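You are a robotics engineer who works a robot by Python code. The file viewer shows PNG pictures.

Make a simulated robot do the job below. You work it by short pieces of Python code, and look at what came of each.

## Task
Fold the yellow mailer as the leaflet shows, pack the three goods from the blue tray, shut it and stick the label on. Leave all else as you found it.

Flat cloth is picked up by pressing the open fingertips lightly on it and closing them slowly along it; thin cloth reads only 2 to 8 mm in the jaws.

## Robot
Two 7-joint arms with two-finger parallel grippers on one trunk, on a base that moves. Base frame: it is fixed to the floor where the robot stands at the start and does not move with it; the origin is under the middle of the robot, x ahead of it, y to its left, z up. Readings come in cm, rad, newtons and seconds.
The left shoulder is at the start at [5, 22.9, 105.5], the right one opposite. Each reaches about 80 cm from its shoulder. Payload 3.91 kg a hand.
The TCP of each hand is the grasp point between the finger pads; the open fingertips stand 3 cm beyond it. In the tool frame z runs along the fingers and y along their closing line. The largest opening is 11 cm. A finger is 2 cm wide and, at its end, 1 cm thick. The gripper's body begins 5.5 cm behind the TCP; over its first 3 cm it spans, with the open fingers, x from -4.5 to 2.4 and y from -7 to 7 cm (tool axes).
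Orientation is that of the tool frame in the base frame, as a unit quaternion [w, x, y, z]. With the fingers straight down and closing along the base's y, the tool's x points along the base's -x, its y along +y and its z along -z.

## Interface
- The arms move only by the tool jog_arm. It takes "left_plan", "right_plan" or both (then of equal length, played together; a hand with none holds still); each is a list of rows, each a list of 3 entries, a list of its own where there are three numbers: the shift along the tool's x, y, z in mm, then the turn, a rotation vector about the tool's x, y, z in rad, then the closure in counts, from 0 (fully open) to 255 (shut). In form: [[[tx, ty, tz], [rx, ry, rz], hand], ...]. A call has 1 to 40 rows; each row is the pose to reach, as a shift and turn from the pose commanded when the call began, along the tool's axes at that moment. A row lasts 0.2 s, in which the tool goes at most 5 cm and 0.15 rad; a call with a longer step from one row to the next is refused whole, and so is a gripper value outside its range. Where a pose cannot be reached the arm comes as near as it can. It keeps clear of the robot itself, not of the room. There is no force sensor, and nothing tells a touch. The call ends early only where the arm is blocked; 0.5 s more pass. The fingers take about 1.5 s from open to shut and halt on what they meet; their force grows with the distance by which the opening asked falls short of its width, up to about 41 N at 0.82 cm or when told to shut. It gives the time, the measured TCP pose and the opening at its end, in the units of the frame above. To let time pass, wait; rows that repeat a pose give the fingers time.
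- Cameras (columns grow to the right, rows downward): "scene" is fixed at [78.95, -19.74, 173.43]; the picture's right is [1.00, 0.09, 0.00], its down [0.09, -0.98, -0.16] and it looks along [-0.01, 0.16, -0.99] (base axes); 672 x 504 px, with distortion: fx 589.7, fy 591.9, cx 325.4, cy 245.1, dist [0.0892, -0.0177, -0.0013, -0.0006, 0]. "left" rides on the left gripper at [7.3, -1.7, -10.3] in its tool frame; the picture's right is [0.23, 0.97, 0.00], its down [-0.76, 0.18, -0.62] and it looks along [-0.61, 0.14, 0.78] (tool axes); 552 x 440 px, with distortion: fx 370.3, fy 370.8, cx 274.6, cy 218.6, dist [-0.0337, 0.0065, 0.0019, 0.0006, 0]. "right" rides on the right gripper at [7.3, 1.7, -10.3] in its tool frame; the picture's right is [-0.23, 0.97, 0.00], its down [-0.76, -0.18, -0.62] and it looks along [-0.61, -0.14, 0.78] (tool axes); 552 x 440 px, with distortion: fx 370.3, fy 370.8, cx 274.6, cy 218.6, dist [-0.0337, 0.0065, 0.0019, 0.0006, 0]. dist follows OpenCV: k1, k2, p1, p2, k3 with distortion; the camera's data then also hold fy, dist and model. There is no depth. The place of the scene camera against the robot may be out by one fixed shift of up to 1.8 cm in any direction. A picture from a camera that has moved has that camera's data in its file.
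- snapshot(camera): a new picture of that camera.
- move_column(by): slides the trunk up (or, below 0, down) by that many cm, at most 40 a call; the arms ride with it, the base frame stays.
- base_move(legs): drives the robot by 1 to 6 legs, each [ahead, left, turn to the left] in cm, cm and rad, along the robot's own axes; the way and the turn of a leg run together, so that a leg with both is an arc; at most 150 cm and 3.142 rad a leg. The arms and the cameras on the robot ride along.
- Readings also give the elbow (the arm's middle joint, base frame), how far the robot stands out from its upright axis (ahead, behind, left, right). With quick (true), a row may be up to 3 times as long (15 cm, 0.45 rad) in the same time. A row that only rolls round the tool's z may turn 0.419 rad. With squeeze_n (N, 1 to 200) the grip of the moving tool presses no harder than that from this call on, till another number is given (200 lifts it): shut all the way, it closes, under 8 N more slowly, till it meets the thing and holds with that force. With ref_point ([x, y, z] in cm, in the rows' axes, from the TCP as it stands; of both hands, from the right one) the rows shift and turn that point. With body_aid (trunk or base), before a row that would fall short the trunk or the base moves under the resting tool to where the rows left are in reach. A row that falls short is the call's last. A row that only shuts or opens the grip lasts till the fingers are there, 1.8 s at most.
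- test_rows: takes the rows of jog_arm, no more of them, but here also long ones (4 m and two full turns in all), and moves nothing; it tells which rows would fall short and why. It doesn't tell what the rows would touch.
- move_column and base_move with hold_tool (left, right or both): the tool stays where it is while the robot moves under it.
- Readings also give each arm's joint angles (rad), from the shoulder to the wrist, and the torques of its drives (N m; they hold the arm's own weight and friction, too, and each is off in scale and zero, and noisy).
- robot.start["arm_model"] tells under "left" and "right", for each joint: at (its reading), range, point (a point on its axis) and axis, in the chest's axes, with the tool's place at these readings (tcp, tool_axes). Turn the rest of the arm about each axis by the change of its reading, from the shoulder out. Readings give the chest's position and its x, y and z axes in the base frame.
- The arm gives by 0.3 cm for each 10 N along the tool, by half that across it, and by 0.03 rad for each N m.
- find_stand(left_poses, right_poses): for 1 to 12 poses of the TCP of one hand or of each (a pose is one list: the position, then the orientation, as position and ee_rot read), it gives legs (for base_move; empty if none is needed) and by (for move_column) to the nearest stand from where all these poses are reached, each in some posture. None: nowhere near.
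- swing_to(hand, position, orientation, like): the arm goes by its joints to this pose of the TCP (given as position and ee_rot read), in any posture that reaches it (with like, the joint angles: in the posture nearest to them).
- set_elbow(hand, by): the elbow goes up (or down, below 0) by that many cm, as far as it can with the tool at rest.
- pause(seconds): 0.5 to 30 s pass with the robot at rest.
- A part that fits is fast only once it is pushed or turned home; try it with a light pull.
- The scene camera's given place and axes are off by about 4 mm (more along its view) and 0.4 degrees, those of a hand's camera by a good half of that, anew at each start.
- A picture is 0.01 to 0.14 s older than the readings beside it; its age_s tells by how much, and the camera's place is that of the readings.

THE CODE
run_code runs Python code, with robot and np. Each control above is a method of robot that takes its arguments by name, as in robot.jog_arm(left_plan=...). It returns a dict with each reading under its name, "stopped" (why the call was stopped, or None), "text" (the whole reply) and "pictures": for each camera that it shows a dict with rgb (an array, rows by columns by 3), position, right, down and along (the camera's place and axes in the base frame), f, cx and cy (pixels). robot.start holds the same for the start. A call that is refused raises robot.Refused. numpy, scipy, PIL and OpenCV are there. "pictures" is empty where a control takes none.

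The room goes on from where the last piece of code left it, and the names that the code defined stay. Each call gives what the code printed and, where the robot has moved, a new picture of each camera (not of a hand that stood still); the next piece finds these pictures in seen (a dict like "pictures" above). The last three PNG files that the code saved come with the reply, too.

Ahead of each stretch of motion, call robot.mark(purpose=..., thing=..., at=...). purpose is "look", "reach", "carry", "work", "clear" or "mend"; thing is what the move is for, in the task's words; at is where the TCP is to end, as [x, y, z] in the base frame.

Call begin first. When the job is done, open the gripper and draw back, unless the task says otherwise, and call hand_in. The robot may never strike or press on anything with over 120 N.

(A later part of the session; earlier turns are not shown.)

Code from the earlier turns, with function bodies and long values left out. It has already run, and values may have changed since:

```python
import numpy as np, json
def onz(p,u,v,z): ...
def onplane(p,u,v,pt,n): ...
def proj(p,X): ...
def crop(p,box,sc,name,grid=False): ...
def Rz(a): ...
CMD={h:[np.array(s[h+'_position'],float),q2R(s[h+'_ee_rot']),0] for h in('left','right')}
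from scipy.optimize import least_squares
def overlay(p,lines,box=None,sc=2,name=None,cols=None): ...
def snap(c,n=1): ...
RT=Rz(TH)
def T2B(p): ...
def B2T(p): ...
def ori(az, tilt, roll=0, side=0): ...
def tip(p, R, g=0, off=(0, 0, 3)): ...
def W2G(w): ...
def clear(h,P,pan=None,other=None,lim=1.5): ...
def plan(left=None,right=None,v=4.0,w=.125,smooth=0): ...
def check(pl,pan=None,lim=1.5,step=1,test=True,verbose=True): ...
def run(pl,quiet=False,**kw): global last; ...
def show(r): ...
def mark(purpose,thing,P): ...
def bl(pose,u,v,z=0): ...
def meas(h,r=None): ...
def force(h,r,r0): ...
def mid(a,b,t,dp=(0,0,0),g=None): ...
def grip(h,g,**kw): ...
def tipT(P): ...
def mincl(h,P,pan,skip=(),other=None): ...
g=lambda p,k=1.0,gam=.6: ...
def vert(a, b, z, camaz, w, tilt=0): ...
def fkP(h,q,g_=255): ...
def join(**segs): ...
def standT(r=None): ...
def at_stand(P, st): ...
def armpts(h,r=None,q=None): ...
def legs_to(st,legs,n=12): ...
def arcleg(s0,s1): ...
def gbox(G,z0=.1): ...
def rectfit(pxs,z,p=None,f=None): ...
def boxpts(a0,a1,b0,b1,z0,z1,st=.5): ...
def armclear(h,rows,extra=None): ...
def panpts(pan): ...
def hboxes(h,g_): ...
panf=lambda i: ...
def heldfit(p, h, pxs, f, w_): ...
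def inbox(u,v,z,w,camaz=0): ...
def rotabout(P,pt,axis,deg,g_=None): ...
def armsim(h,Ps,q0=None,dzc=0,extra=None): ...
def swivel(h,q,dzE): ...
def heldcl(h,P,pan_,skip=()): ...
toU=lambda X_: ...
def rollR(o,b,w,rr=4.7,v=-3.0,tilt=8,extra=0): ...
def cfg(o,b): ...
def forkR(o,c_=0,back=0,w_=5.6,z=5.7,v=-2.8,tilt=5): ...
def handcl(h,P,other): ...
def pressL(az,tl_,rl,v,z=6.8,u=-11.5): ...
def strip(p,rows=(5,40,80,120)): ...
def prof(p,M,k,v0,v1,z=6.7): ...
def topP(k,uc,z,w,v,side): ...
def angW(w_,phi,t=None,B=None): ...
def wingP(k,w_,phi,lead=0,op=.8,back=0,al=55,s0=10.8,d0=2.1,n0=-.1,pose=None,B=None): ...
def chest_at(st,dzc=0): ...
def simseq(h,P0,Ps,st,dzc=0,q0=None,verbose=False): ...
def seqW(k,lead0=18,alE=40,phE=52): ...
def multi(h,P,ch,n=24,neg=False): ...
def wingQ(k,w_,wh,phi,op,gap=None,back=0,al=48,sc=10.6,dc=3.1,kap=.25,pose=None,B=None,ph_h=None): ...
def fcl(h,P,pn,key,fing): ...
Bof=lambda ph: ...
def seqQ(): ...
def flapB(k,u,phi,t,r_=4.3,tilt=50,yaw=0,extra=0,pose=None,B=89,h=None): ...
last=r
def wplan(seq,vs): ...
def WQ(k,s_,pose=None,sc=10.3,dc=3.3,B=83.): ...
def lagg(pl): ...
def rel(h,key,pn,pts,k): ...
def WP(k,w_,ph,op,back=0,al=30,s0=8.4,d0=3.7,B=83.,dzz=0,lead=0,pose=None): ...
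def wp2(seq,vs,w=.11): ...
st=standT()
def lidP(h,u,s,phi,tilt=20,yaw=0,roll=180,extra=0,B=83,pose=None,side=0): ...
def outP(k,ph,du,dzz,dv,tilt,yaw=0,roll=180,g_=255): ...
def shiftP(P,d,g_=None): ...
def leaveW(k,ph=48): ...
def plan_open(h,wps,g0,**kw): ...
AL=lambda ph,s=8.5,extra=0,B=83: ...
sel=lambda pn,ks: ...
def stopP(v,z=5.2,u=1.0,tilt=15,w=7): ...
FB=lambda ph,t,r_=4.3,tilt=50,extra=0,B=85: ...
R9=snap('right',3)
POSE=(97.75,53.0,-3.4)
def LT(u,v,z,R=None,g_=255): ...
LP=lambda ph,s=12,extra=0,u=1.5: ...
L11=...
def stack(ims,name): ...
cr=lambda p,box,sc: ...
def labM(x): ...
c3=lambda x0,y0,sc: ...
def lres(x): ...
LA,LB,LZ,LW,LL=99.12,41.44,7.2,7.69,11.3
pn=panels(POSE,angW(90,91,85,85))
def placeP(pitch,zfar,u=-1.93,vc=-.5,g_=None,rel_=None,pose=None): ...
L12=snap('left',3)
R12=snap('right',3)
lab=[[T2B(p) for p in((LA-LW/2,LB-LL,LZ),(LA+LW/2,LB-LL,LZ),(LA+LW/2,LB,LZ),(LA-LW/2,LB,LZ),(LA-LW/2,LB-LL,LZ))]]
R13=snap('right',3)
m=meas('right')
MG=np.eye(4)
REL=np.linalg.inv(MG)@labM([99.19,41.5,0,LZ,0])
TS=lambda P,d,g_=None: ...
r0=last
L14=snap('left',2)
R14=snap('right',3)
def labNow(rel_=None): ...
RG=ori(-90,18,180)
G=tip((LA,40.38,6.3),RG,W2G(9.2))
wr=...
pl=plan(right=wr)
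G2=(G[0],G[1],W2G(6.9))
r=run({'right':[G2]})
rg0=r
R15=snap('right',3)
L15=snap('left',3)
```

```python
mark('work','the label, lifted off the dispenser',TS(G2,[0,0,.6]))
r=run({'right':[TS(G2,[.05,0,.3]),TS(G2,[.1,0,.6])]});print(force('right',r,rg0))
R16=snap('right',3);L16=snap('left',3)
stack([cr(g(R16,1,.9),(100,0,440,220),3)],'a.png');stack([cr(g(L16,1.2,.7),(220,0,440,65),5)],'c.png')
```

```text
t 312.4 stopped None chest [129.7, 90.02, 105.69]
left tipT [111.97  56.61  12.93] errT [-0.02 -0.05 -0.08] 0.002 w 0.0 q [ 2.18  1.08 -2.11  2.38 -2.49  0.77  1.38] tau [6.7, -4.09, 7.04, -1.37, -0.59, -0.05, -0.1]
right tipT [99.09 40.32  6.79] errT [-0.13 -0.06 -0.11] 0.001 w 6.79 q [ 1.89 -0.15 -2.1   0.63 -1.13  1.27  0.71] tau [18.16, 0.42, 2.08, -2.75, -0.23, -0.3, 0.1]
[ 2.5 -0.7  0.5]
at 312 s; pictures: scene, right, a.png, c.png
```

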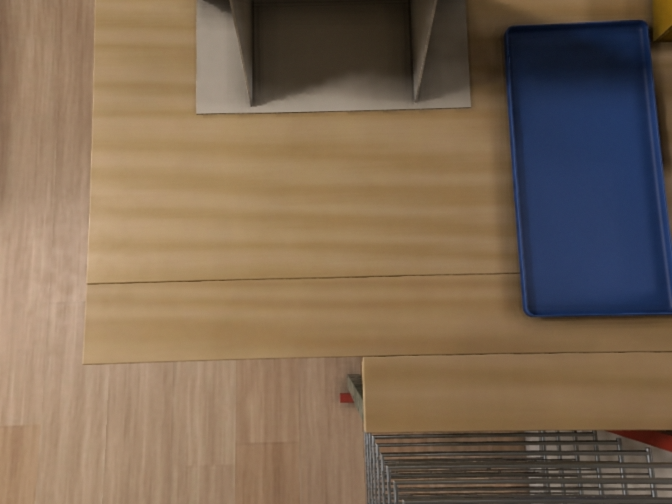

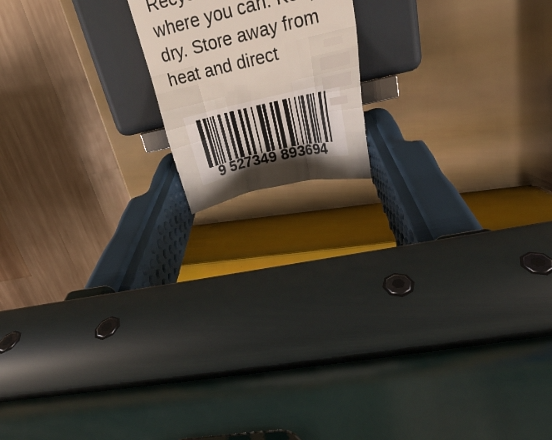

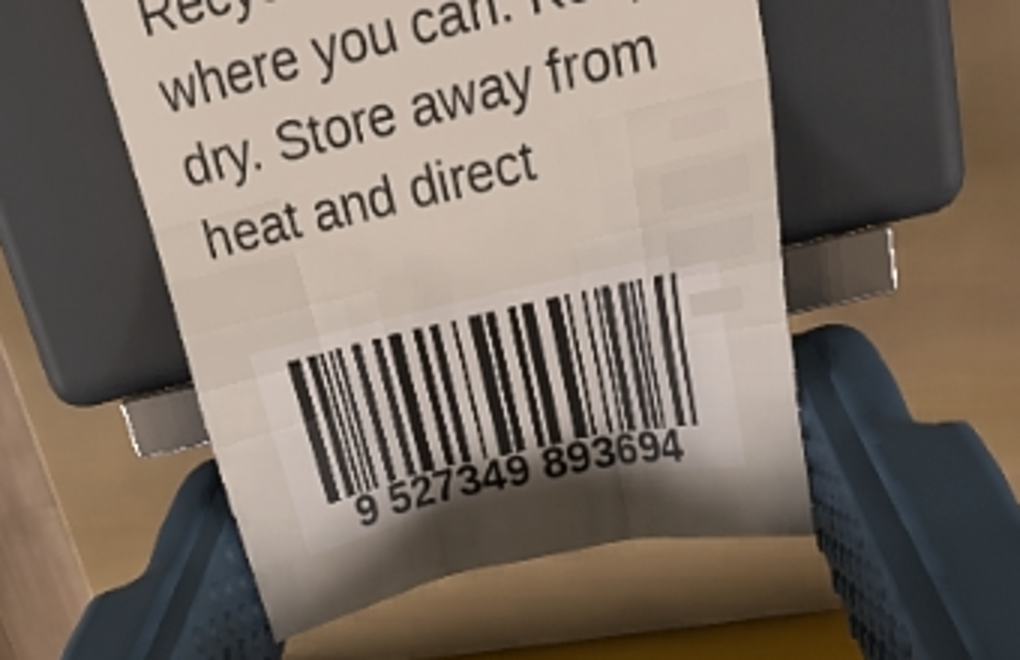

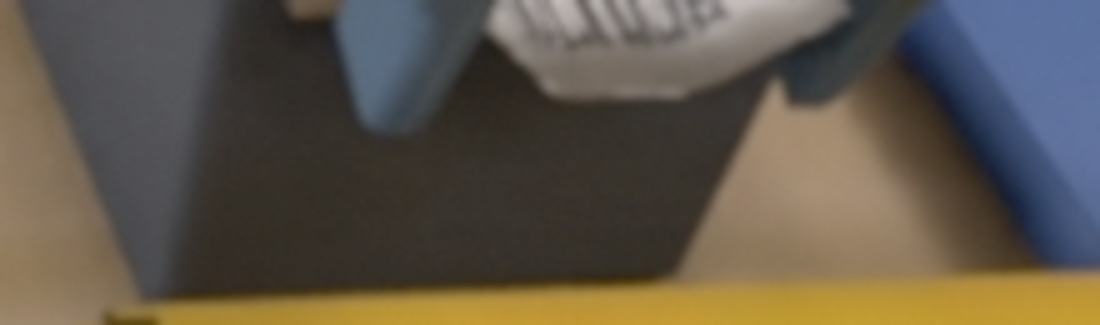

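```python
def pinchP(b,z,th=40,w=0,a=LA,yaw=0): return tip((a,b,z),ori(-90+yaw,90-th,90),W2G(w) if w>0 else 255)
th=40;ct,s_t=np.cos(np.radians(th)),np.sin(np.radians(th))
GP=lambda back,w=4.0:pinchP(39.05+(.55+back)*ct,7.2+(.55+back)*s_t,th,w)
print(RT.inv().apply(GP(0)[1].as_matrix().T).round(2))
print(clear('right',GP(0),pn,CMD['left'],1.5),clear('right',GP(0,0),pn,CMD['left'],1.5))
up=TS(CMD['right'],[0,.6,2.6],W2G(8.6))
wr=[(*up,1.3),(*TS(mid(up,GP(5.5),.45),[0,0,1.3],W2G(6.5)),3),(*GP(5.5,4.2),3),(*GP(3.2),1.5)]
pl=plan_open('right',wr,W2G(8.6),w=.135)
for b in pl['right']:print(tipT(b),round(11.02*(1-b[2]/255),1),mincl('right',b,pn),handcl('right',b,CMD['left']))
check(pl,None,lim=.3)
print(simseq('right',CMD['right'],[up,GP(5.5),GP(0),pinchP(36.2,14.8,45),pinchP(52,16,45,a=96),pinchP(56.5,8.2,30,a=96)],st,verbose=True))
print([handcl('right',P,CMD['left']) for P in(pinchP(52,16,45,a=96),pinchP(56.5,8.2,30,a=96),pinchP(60,10,30,a=96))])
```

```text
[[ 1.    0.   -0.  ]
 [ 0.   -0.64  0.77]
 [-0.   -0.77 -0.64]]
['f-/label 0.6', 'f-/B 1.5', 'f-b/B 0.8', 'f-/lid 1.4', 'f-b/lid 0.8'] ['f+/block 0.7', 'f-/block 0.7', 'f+/label 0.4', 'f-/label -0.2']
[99.2 40.7  8.1] 8.6 (0.8, 'f+/label') (10.5, 'body')
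[99.2 41.   9.4] 8.6 (2.0, 'f+/label') (10.6, 'body')
[99.1 41.2  9.8] 8.3 (2.2, 'f-/label') (9.9, 'body')
[99.  41.4 10.1] 7.9 (2.5, 'f-/label') (9.4, 'body')
[98.9 41.6 10.5] 7.5 (2.7, 'f-/label') (9.1, 'body')
[98.9 41.8 10.8] 7.1 (2.7, 'f-/B') (9.1, 'body')
[98.8 42.  11.2] 6.7 (2.8, 'f-/B') (9.2, 'body')
[98.8 42.2 11.4] 6.4 (2.8, 'f-/B') (9.0, 'body')
[98.8 42.4 11.4] 6.0 (2.6, 'f-/B') (8.4, 'body')
[98.8 42.6 11.3] 5.7 (2.5, 'f-/B') (7.7, 'body')
[98.9 42.9 11.3] 5.4 (2.4, 'f-/B') (7.3, 'body')
[98.9 43.1 11.2] 5.0 (2.3, 'f-/B') (7.5, 'body')
[99.  43.3 11.2] 4.7 (2.3, 'f-/B') (7.3, 'wrist')
[99.1 43.6 11.1] 4.3 (2.3, 'f-/B') (6.8, 'wrist')
[99.1 43.1 10.6] 4.1 (1.8, 'f-/B') (6.4, 'cam')
[99.1 41.9  9.6] 4.0 (1.4, 'f-/lid') (6.4, 'cam')
right rows 16 min joint margin 0.25 end q [ 2.2  -0.02 -2.31  1.44 -1.78  0.83  0.07]
every row is in reach
right [99.2 41.   9.5] [ 1.94 -0.15 -2.08  0.63 -1.11  1.32  0.71] elbow [82. 72. 29.] 0.0
right [99.1 43.7 11.1] [ 2.26 -0.   -2.29  1.51 -1.76  0.85  0.08] elbow [77. 76. 38.] 0.002
right [99.1 39.5  7.6] [ 2.12 -0.05 -2.34  1.33 -1.79  0.79  0.02] elbow [78. 74. 34.] 0.0
right [99.1 36.2 14.8] [ 2.1  -0.06 -2.19  0.99 -1.46  0.93 -0.48] elbow [79. 73. 34.] 0.0
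right [96. 52. 16.] [ 2.49  0.16 -2.21  1.8  -1.58  0.94  0.03] elbow [72. 81. 43.] 0.0
right [96.  56.5  8.2] [ 2.45 -0.02 -2.33  2.15 -2.19  1.07  0.83] elbow [77. 80. 42.] 0.0
('err 0.002 margin 0.23 jump 0.22 q6 0.79 easel 36.2', array([ 2.44925757, -0.02244517, -2.33166829,  2.14524929, -2.18902811,
        1.07264877,  0.82578638]))
[(7.9, 'cam'), (3.5, 'cam'), (4.4, 'cam')]
at 312 s; pictures: scene
```

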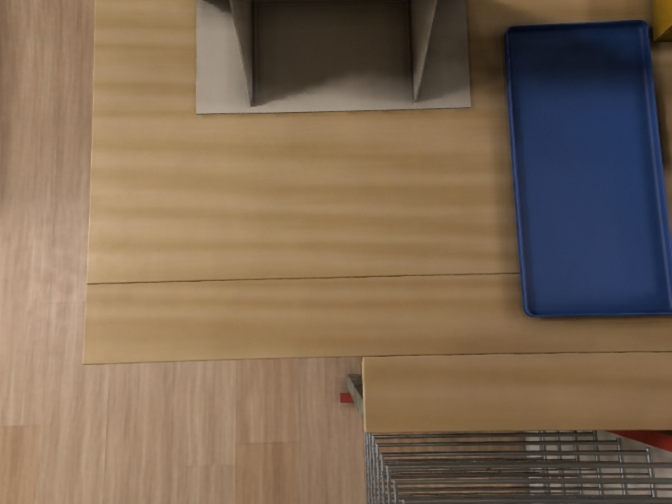

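```python
mark('mend','the label: a flat pinch on its free end',GP(0))
r=grip('right',W2G(8.6),squeeze_n=200)
R17=snap('right',2)
stack([cr(g(R17,1,.9),(100,0,440,220),3)],'c.png')
r=run(pl)
R18=snap('right',3);L18=snap('left',3)
overlay(g(R18,1,.8),lab+sel(pn,['B']),sc=2,name='b.png');overlay(g(L18,1.1),lab,box=(200,0,500,100),sc=4,name='a.png')
```

```text
t 317.1 stopped None chest [129.71, 90.01, 105.7]
left tipT [112.01  56.62  12.93] errT [ 0.03 -0.04 -0.08] 0.005 w 0.0 q [ 2.18  1.08 -2.12  2.38 -2.49  0.77  1.38] tau [6.68, -4.42, 7.1, -1.7, -0.64, -0.06, -0.03]
right tipT [99.06 41.7   9.44] errT [-0.05 -0.22 -0.17] 0.004 w 3.97 q [ 2.15  0.02 -2.23  1.44 -1.84  0.9   0.04] tau [15.12, 0.63, 3.73, -3.56, -0.65, 0.01, 0.1]
at 317 s; pictures: scene, right, c.png, b.png, a.png
```

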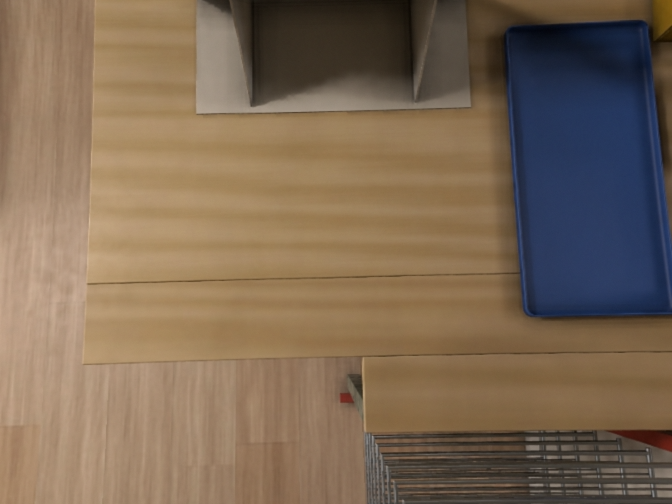

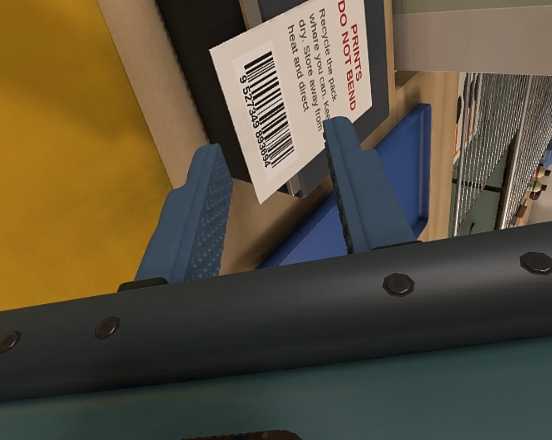

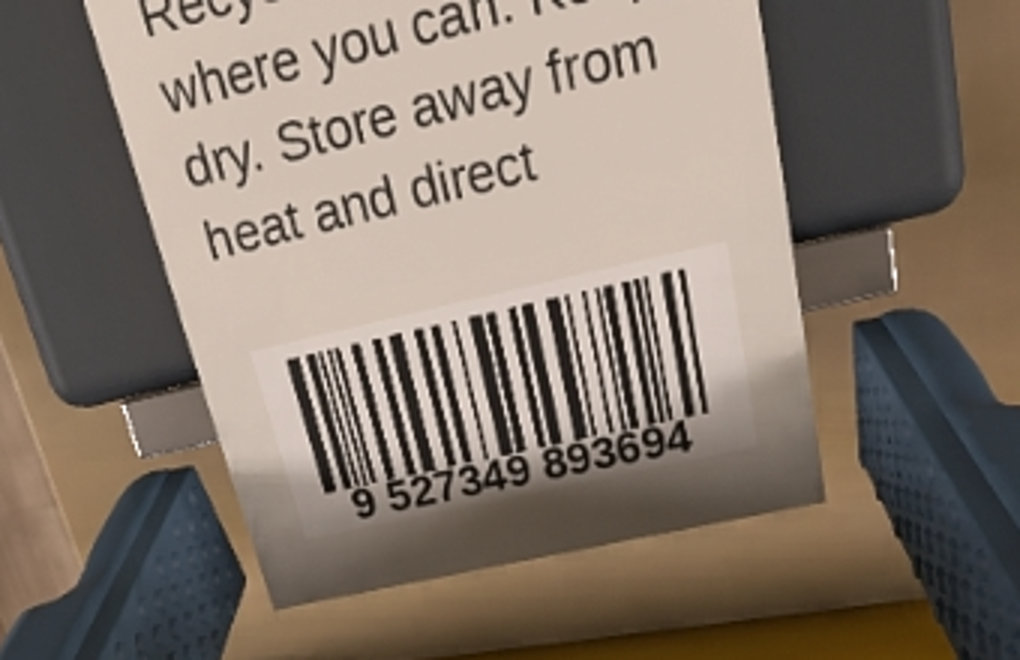

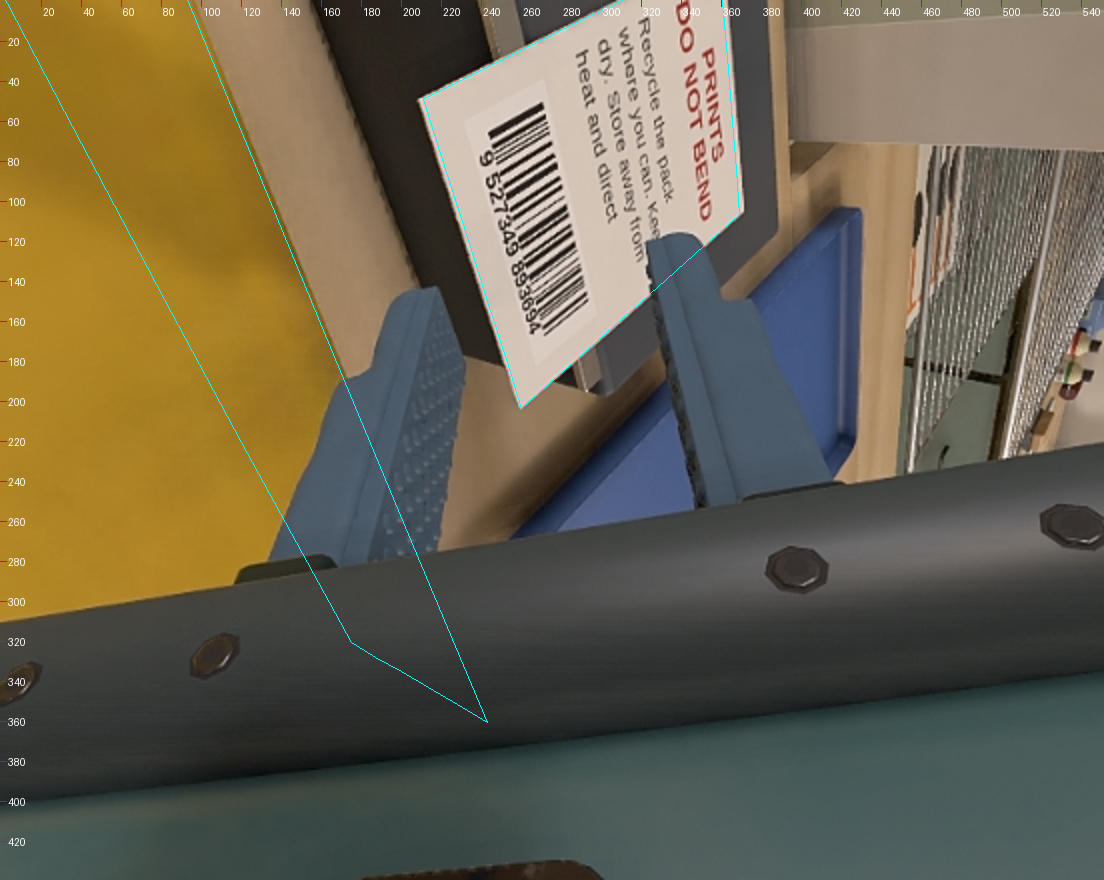

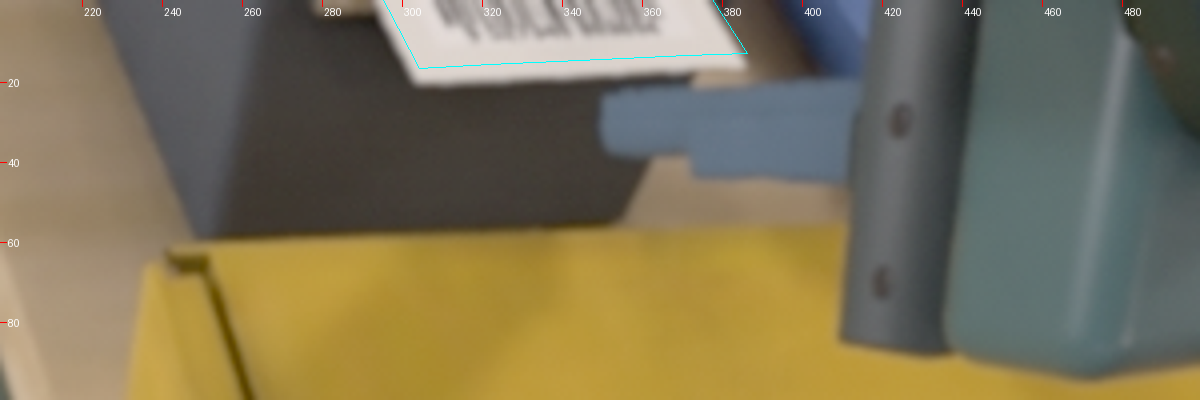

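```python
pl=plan(right=[(*GP(1.2),1.1),(*GP(.2),.6)])
r=run(pl)
R19=snap('right',2);overlay(g(R19,1,.8),lab,box=(100,0,450,280),sc=3,name='b.png')
m=meas('right');lo=B2T(m[0]+m[1].apply([0,-r['right_width']/2,3]));print('lower pad tip',lo.round(2))
if lo[2]<6.5 and lo[1]<41.0:
    r=grip('right',255,squeeze_n=25);show(r)
    R20=snap('right',3);L20=snap('left',3)
    overlay(g(R20,1,.8),lab,box=(100,0,450,280),sc=3,name='c.png');overlay(g(L20,1.1),lab,box=(200,0,500,100),sc=4,name='a.png')
```

```text
t 318.4 stopped None chest [129.71, 89.93, 105.49]
left tipT [112.01  56.62  12.95] errT [ 0.02 -0.04 -0.06] 0.002 w 0.0 q [ 2.18  1.08 -2.11  2.38 -2.48  0.77  1.37] tau [6.31, -4.31, 6.99, -1.49, -0.63, -0.11, 0.0]
right tipT [98.97 39.51  7.53] errT [-0.14 -0.12 -0.15] 0.004 w 3.97 q [ 2.04  0.02 -2.2   1.33 -1.9   0.9  -0.01] tau [16.48, 0.53, 3.89, -3.3, -0.71, -0.12, 0.11]
lower pad tip [98.97 40.79  6.01]
t 320.1 stopped None chest [129.71, 89.96, 105.51]
left tipT [112.02  56.65  12.95] errT [ 0.03 -0.01 -0.06] 0.002 w 0.0 q [ 2.18  1.08 -2.11  2.38 -2.48  0.77  1.37] tau [6.11, -4.15, 7.22, -1.65, -0.7, -0.11, -0.03]
right tipT [99.1  39.25  8.32] errT [-0.03 -0.32  0.58] 0.027 w 0.23 q [ 2.05  0.02 -2.2   1.34 -1.93  0.9   0.01] tau [9.57, -1.46, 1.34, 1.45, 1.41, 0.18, 0.16]
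at 320 s; pictures: scene, right, b.png, c.png, a.png
```

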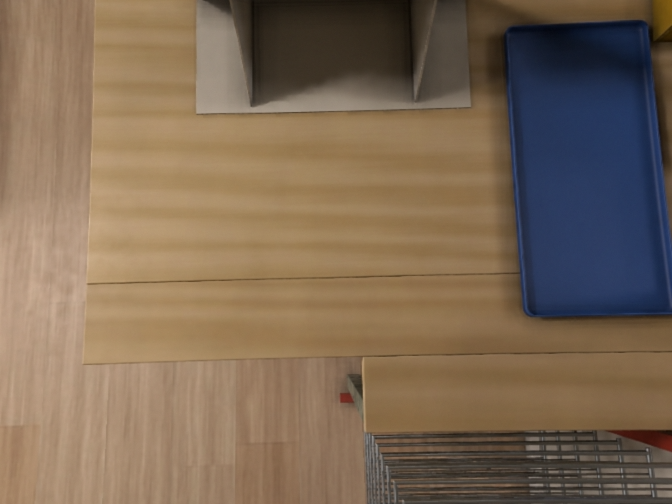

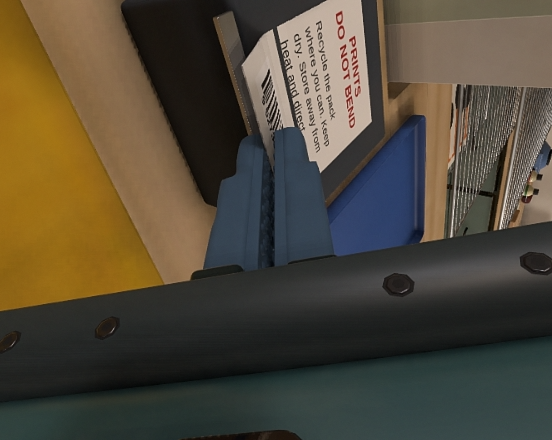

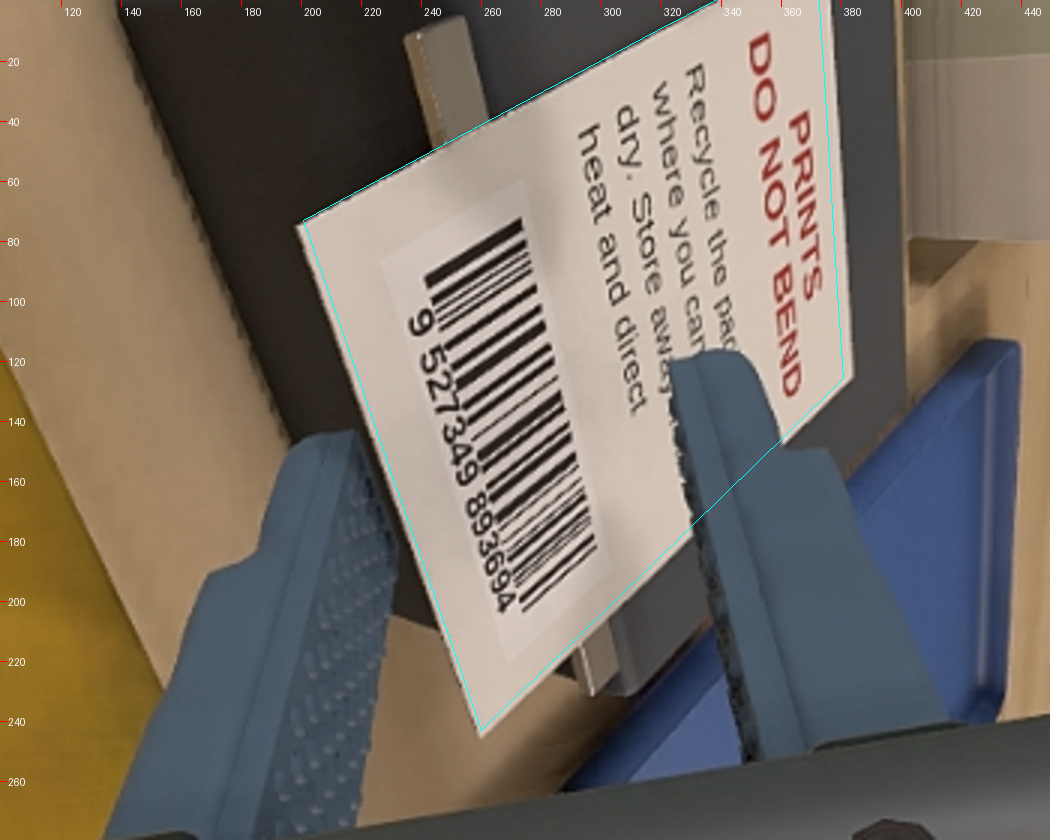

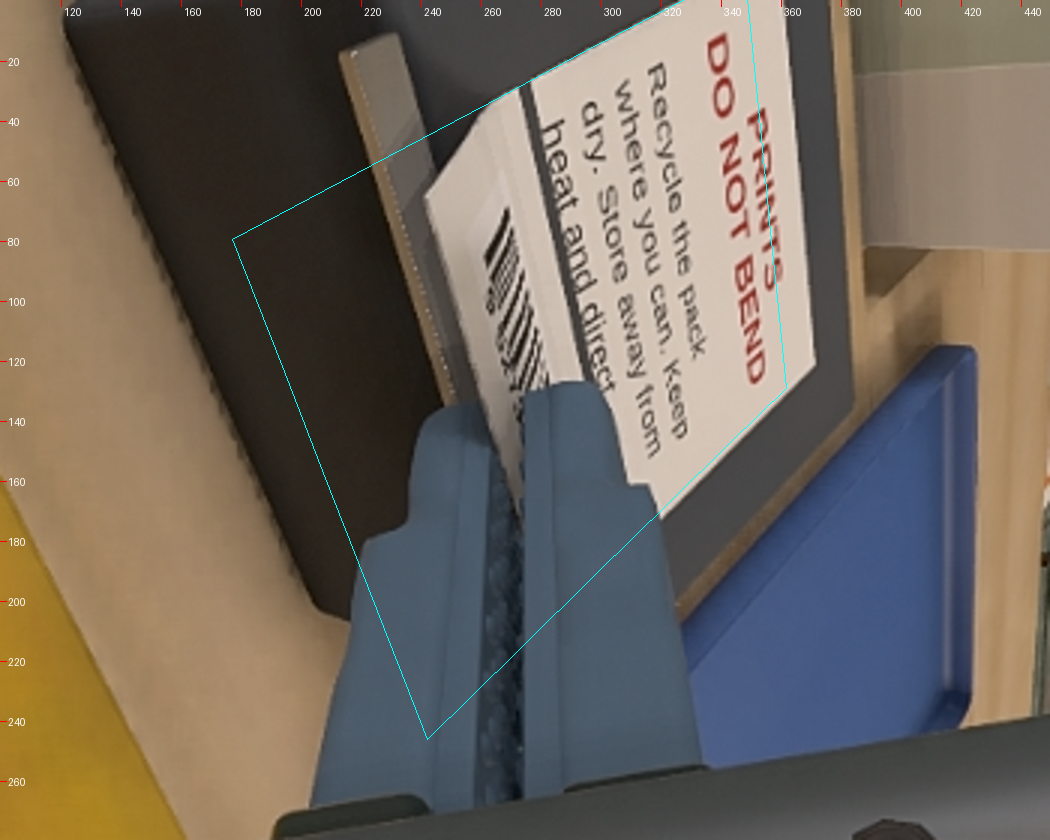

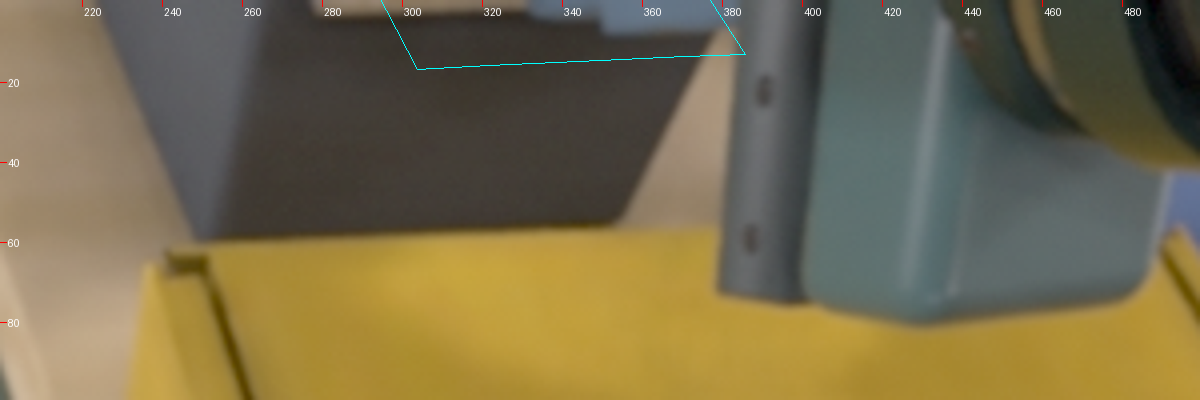

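```python
Gc=GP(.2,0)
pl=plan(right=[(*TS(Gc,[0,-.3,1.2]),.7),(*TS(Gc,[0,-.8,3.2]),1.0)])
mark('work','the label, peeled off the dispenser',pl['right'][-1])
r=run(pl)
R21=snap('right',3);L21=snap('left',3)
overlay(g(R21,1,.8),lab,box=(100,0,450,280),sc=3,name='c.png')
```

```text
t 321.4 stopped None chest [129.71, 89.92, 105.49]
left tipT [112.    56.61  12.96] errT [ 0.02 -0.05 -0.06] 0.004 w 0.0 q [ 2.18  1.08 -2.11  2.38 -2.48  0.77  1.37] tau [5.94, -4.44, 7.35, -1.81, -0.67, -0.08, -0.03]
right tipT [99.05 38.62 10.67] errT [-0.07 -0.2  -0.22] 0.005 w 0.04 q [ 2.07  0.03 -2.15  1.28 -1.83  0.92 -0.12] tau [15.91, 0.83, 3.94, -3.38, -0.65, -0.26, 0.13]
at 321 s; pictures: scene, right, c.png
```

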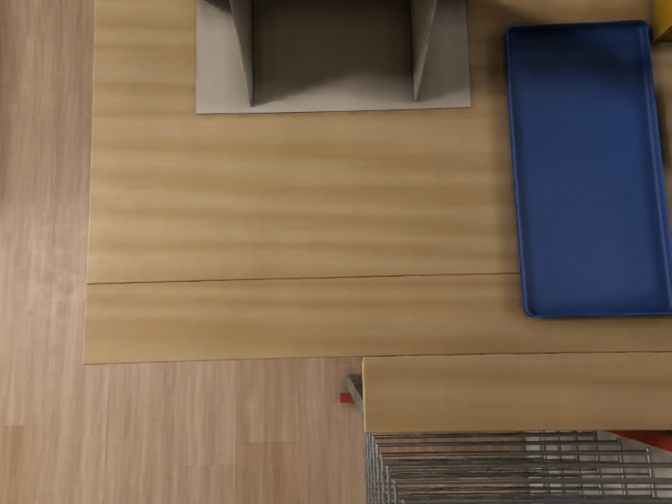

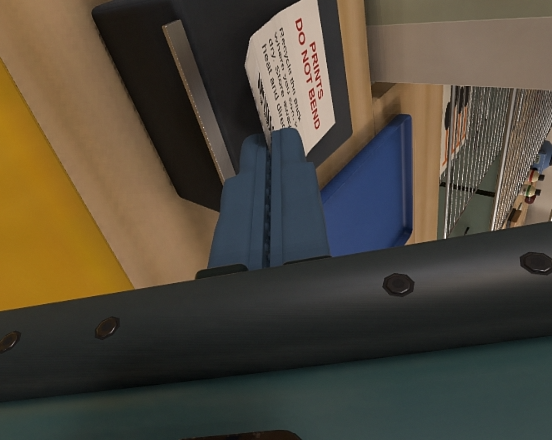

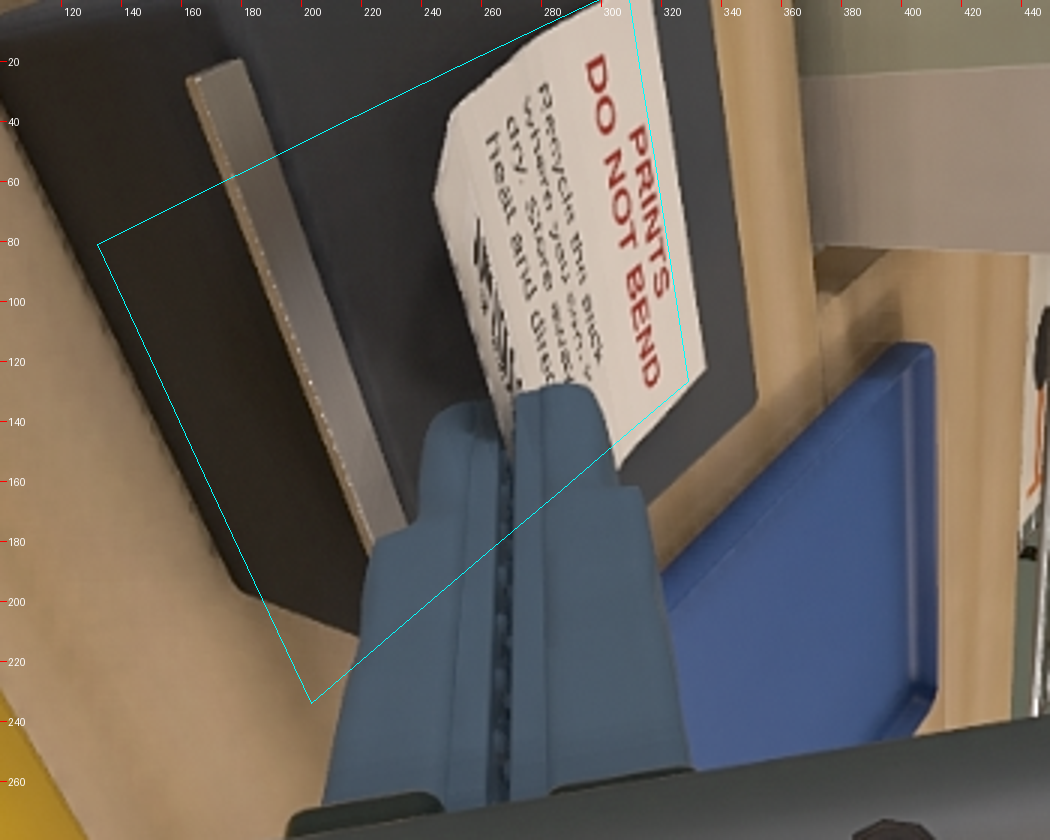

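```python
m=meas('right');ax=RT.apply([1,0,0])
def onA(p,px,a_): return onplane(p,*px,T2B((a_,0,0)),ax)
tool=lambda X,m=None:((m or meas('right'))[1].inv().apply(X-(m or meas('right'))[0])).round(2)
f=c3(100,0,3)
pts=[onA(R21,f(*q_),102.97) for q_ in((433,197),(451,110),(533,36))]+[onA(R21,f(706,369),95.28),onA(R21,f(619,470),95.28)]
for X in pts:print(B2T(X).round(2),tool(X))
print([round(np.linalg.norm(pts[i]-pts[i+1]),2) for i in(0,1,3)])
```

```text
[102.97  39.88  11.64] [ 3.92 -0.07  1.41]
[102.97  36.88   9.1 ] [ 3.92 -0.1   5.34]
[102.97  33.19   7.51] [3.92 1.04 9.2 ]
[95.28 29.55  7.26] [-3.77  3.18 12.16]
[95.28 33.7   7.89] [-3.77  1.01  8.56]
[np.float64(3.93), np.float64(4.02), np.float64(4.2)]
at 321 s; pictures: none, as the robot has not moved
```

```python
pl=plan(right=[(*pinchP(37.7,13.6),1.0),(*pinchP(38.4,15.4),1.2),(*pinchP(39.6,16.6),1.2)])
mark('carry','the label',pinchP(56.5,8.2,30,a=96))
r=run(pl)
R22=snap('right',3);L22=snap('left',3)
def labTool(m=None,bend=(0,0),z0=1.41,x0=.07):
    m=m or meas('right');pts=[np.array([0,z0])];d=0
    for b_ in(0,)+tuple(bend):d+=np.radians(b_);pts.append(pts[-1]+LL/3*np.array([np.sin(d),np.cos(d)]))
    W=lambda sx,p_:m[0]+m[1].apply([x0+sx*LW/2,p_[0],p_[1]])
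    return [[W(1,p_) for p_ in pts]+[W(-1,p_) for p_ in pts[::-1]]+[W(1,pts[0])]]
overlay(g(R22,1,.8),labTool(),box=(100,0,450,280),sc=3,name='c.png')
```

```text
t 322.9 stopped None chest [129.7, 89.93, 105.49]
left tipT [111.99  56.62  12.95] errT [ 0.01 -0.04 -0.07] 0.004 w 0.0 q [ 2.18  1.08 -2.11  2.38 -2.48  0.77  1.37] tau [6.6, -3.68, 7.21, -1.74, -0.67, -0.02, -0.06]
right tipT [99.17 39.5  16.34] errT [ 0.04 -0.09 -0.27] 0.005 w 0.04 q [ 2.15  0.05 -2.08  1.27 -1.74  0.99 -0.22] tau [15.73, 0.94, 4.0, -3.73, -0.56, -0.15, 0.02]
at 323 s; pictures: scene, right, c.png
```

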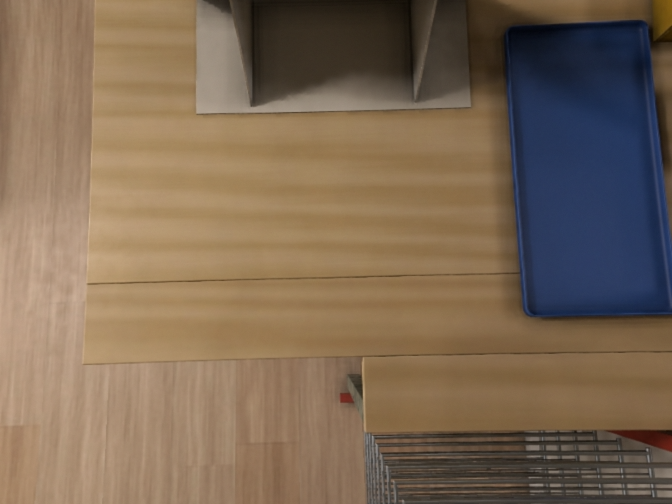

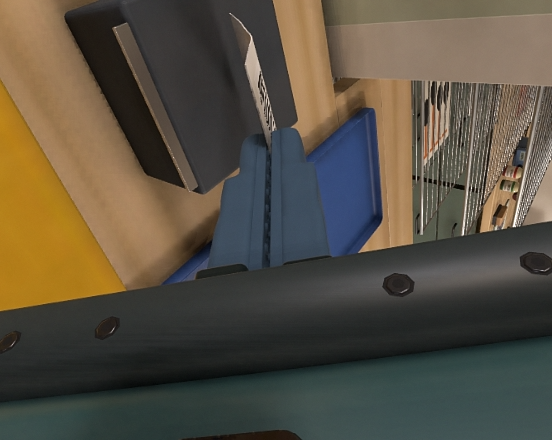

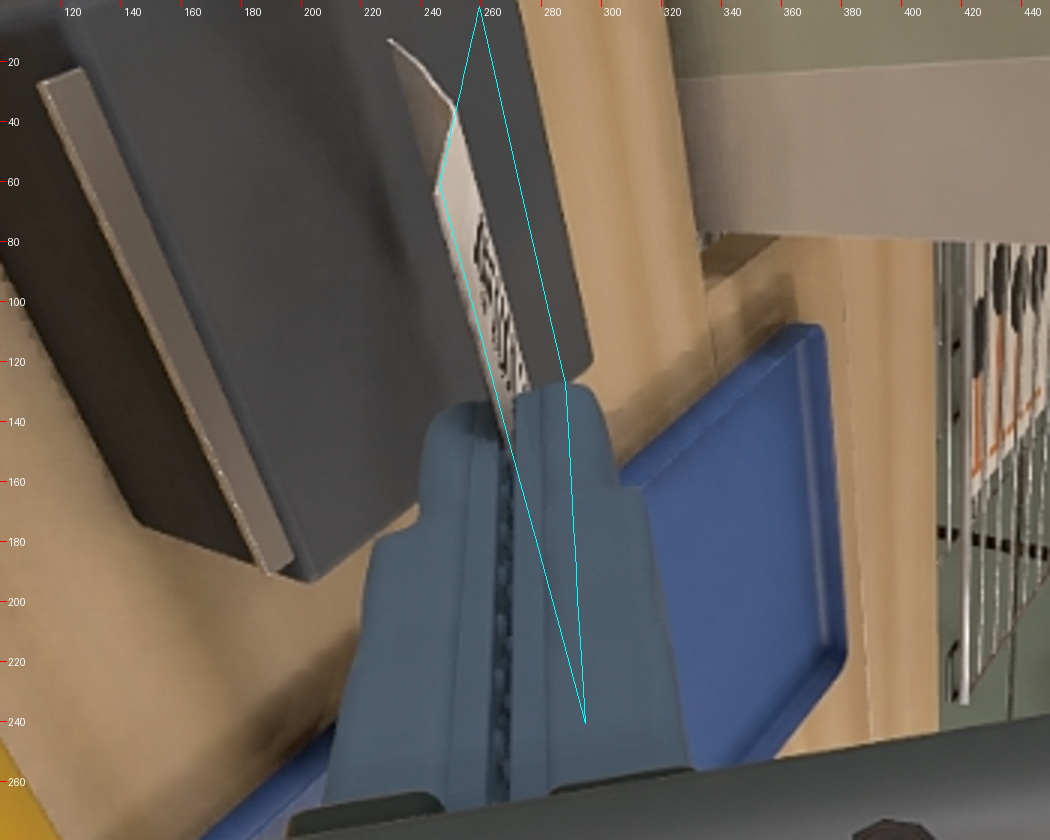

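```python
from scipy.optimize import minimize
m=meas('right')
X=onA(R22,f(388,40),B2T(m[0])[0]+3.92);print(tool(X))
def rs(z):
    l=labTool(m,z[:2],z[2])[0];return np.r_[proj(R22,l[3])[0]-f(388,40),proj(R22,l[1])[0]-f(455,108),proj(R22,l[0])[0]-f(435,193),(z[1]-z[0]*.25)*.5]
so=least_squares(rs,[-12,-3,1.41]);print(so.x.round(2),so.fun.round(1))
crop(g(L22,1.15),(220,40,552,300),3,'a.png',10)
```

```text
[ 3.89 -1.67 11.81]
[-11.68  -2.94   1.  ] [-0.4 -1.3  0.6 -0.3  0.7  0.7 -0. ]
at 323 s; pictures: a.png
```

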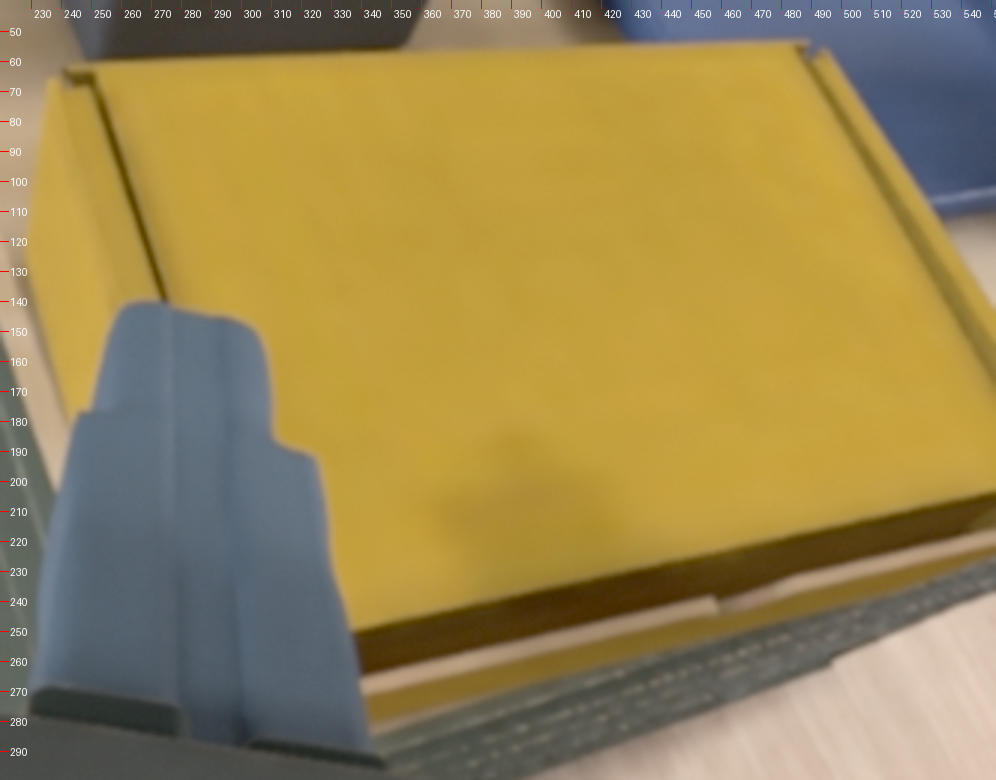

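```python
def toB(X,pose=None):
    pose=pose or POSE;p=B2T(X);return Rz(-pose[2]).apply(p-[pose[0],pose[1],0]).round(2)
f=c3(220,40,3)
for nm,z,pp in(('rear',6.7,[(95,66),(440,54),(795,42)]),('left',6.65,[(101,90),(167,298)]),('right',6.6,[(812,75),(985,375)]),('front',6.5,[(358,630),(680,560),(992,491)]),('Ftop',6.55,[(365,680),(700,597),(990,530)])):
    print(nm,[toB(onz(L22,*f(*q_),86.3+z)) for q_ in pp])
print('R14 rear',[toB(onz(R14,*q_,86.3+6.7)) for q_ in((118,204),(250,181.5),(547,144))],'right',toB(onz(R14,544,215,86.3+6.7)))
print('L11 front',[toB(onz(L11,*q_,86.3+6.4)) for q_ in((48,246.5),(200,239.5),(532,225.5))])
l3=LL/3;Z0=1.05;K=.1
def shape(th,h):
    # th: pad pitch, h: height of the tip above the lid; returns the horizontal reach and the tile angles
    x1=(Z0+l3-3)*np.cos(np.radians(th));z1=h-(Z0+l3-3)*np.sin(np.radians(th))
    E=lambda a:.5*K*((a[0]-th)**2+(a[1]-a[0])**2)*np.pi/180-(1.5*np.sin(np.radians(a[0]))+.5*np.sin(np.radians(a[1])))
    c=[{'type':'ineq','fun':lambda a:z1-l3*np.sin(np.radians(a[0]))},{'type':'ineq','fun':lambda a:z1-l3*(np.sin(np.radians(a[0]))+np.sin(np.radians(a[1])))}]
    a=minimize(E,[th/2,th/3],constraints=c,method='SLSQP',options={'ftol':1e-10}).x
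    return x1+l3*np.cos(np.radians(a)).sum(),a,z1-l3*np.sin(np.radians(a)).sum()
for th_,h in((40,12),(30,12),(30,6.3),(30,5),(30,3.5),(30,2),(30,1.0),(25,12),(25,5),(25,3),(25,1.05)):print(th_,h,shape(th_,h))
```

```text
rear [array([11.06, -7.36,  6.7 ]), array([ 1.8 , -7.27,  6.7 ]), array([-10.33,  -7.27,   6.7 ])]
left [array([11.09, -6.66,  6.65]), array([11.2 , -0.79,  6.65])]
right [array([-10.31,  -6.07,   6.6 ]), array([-9.61,  4.15,  6.6 ])]
front [array([9.59, 7.05, 6.5 ]), array([1.86, 7.09, 6.5 ]), array([-7.7 ,  7.11,  6.5 ])]
Ftop [array([9.84, 8.03, 6.55]), array([1.85, 7.97, 6.55]), array([-6.86,  8.03,  6.55])]
R14 rear [array([10.74, -7.99,  6.7 ]), array([ 3.52, -8.19,  6.7 ]), array([-10.56,  -8.07,   6.7 ])] right [-10.73  -4.5    6.7 ]
L11 front [array([10.67,  6.83,  6.4 ]), array([5.18, 6.83, 6.4 ]), array([-10.21,   6.89,   6.4 ])]
40 12 (np.float64(5.868795037971678), array([52.08773326, 54.95853267]), np.float64(4.776639629468642))
30 12 (np.float64(6.8201886201616855), array([44.14119782, 47.51796504]), np.float64(5.690575127830064))
30 6.3 (np.float64(6.8299912347541305), array([44.05916428, 47.39306305]), np.float64(1.2863932141726764e-10))
30 5 (np.float64(7.8969585877328665), array([33.99233959, 31.81654073]), np.float64(3.3661962106634746e-13))
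30 3.5 (np.float64(8.628504167224301), array([24.03777043, 16.30284198]), np.float64(-1.554312234475219e-14))
30 2 (np.float64(8.980538653349544), array([14.72305404,  2.04451158]), np.float64(3.300670847750098e-11))
30 1.0 (np.float64(9.105497238694651), array([1.39450399e+00, 2.16586706e-16]), np.float64(1.3877787807814457e-17))
25 12 (np.float64(7.2510511656670324), array([40.09005556, 43.70460645]), np.float64(6.204001916557366))
25 5 (np.float64(7.878527782728905), array([34.00288836, 34.35853852]), np.float64(2.8259172779598885e-11))
25 3 (np.float64(8.827026507268641), array([20.73697243, 13.80113009]), np.float64(2.6645352591003757e-15))
25 1.05 (np.float64(9.169203073965903), array([4.29730947e+00, 4.11185091e-16]), np.float64(-5.551115123125783e-17))
at 323 s; pictures: none, as the robot has not moved
```

```python
ZL=6.37;VF=-6.2;UC=-1.87;X0=.15;TH=27
def layP(h,w=0,th_=None,du=0,dv=0,dyaw=0):
    th_=th_ or TH;rch=shape(th_,h)[0];return tip(bl(POSE,UC-X0+du,VF+rch+dv,ZL+h),ori(POSE[2]-90+dyaw,90-th_,90),W2G(w) if w>0 else 255)
H0=layP(7.5)
pl=plan(right=[(*TS(mid(CMD['right'],H0,.5),[0,0,1.2]),3),(*TS(mid(CMD['right'],H0,.88),[0,0,.6]),3),(*H0,1.5)],smooth=1)
for b in pl['right']:print(tipT(b),handcl('right',b,CMD['left']))
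check(pl,None,lim=.3);print(handcl('right',layP(1.05),CMD['left']),simseq('right',CMD['right'],[H0,layP(1.05),TS(layP(1.05),[0,3,2])],st))
mark('carry','the label',layP(1.05))
r=run(pl)
R23=snap('right',3);L23=snap('left',3)
a_=shape(TH,7.5)[1];bend=(TH-a_[0],a_[0]-a_[1])
tg=[[T2B(bl(POSE,UC+sx*LW/2,VF+t*LL,ZL)) for sx,t in((1,0),(1,1),(-1,1),(-1,0),(1,0))]];lidL=[[T2B(bl(POSE,u_,v_,ZL)) for u_,v_ in((11,-8.15),(11,6.85),(-10.9,6.85),(-10.9,-8.15),(11,-8.15))]]
cols=[(0,255,255),(255,0,255),(255,255,255)]
overlay(g(R23,1,.8),labTool(None,bend,Z0,X0)+tg+lidL,sc=2,name='b.png',cols=cols);overlay(g(L23,1.1),labTool(None,bend,Z0,X0)+tg+lidL,sc=2,name='a.png',cols=cols)
```

```text
[98.5 42.4 16.5] (9.3, 'cam')
[97.8 45.2 16.4] (7.8, 'cam')
[97.2 47.9 16. ] (7.1, 'cam')
[96.6 50.5 15.3] (4.8, 'cam')
[96.1 52.5 14.6] (3.4, 'cam')
[95.8 54.  13.9] (2.9, 'cam')
right rows 6 min joint margin 0.4 end q [ 2.38  0.13 -2.16  2.05 -2.12  1.23  0.57]
every row is in reach
(3.1, 'cam') ('err 0.000 margin 0.31 jump 0.17 q6 1.00 easel 37.5', array([ 2.33474616,  0.05612483, -2.15498275,  2.20698361, -2.17713972,
        1.36988449,  0.78010224]))
t 324.6 stopped None chest [129.63, 89.88, 105.71]
left tipT [112.    56.61  12.92] errT [ 0.02 -0.05 -0.09] 0.003 w 0.0 q [ 2.18  1.08 -2.12  2.38 -2.49  0.77  1.38] tau [6.61, -5.02, 7.22, -1.14, -0.59, -0.02, -0.14]
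right tipT [95.75 54.   13.66] errT [-0.03  0.   -0.21] 0.005 w 0.04 q [ 2.38  0.13 -2.17  2.06 -2.13  1.24  0.58] tau [11.27, 0.72, 3.46, -3.15, -0.66, 0.5, 0.01]
at 325 s; pictures: scene, right, b.png, a.png
```

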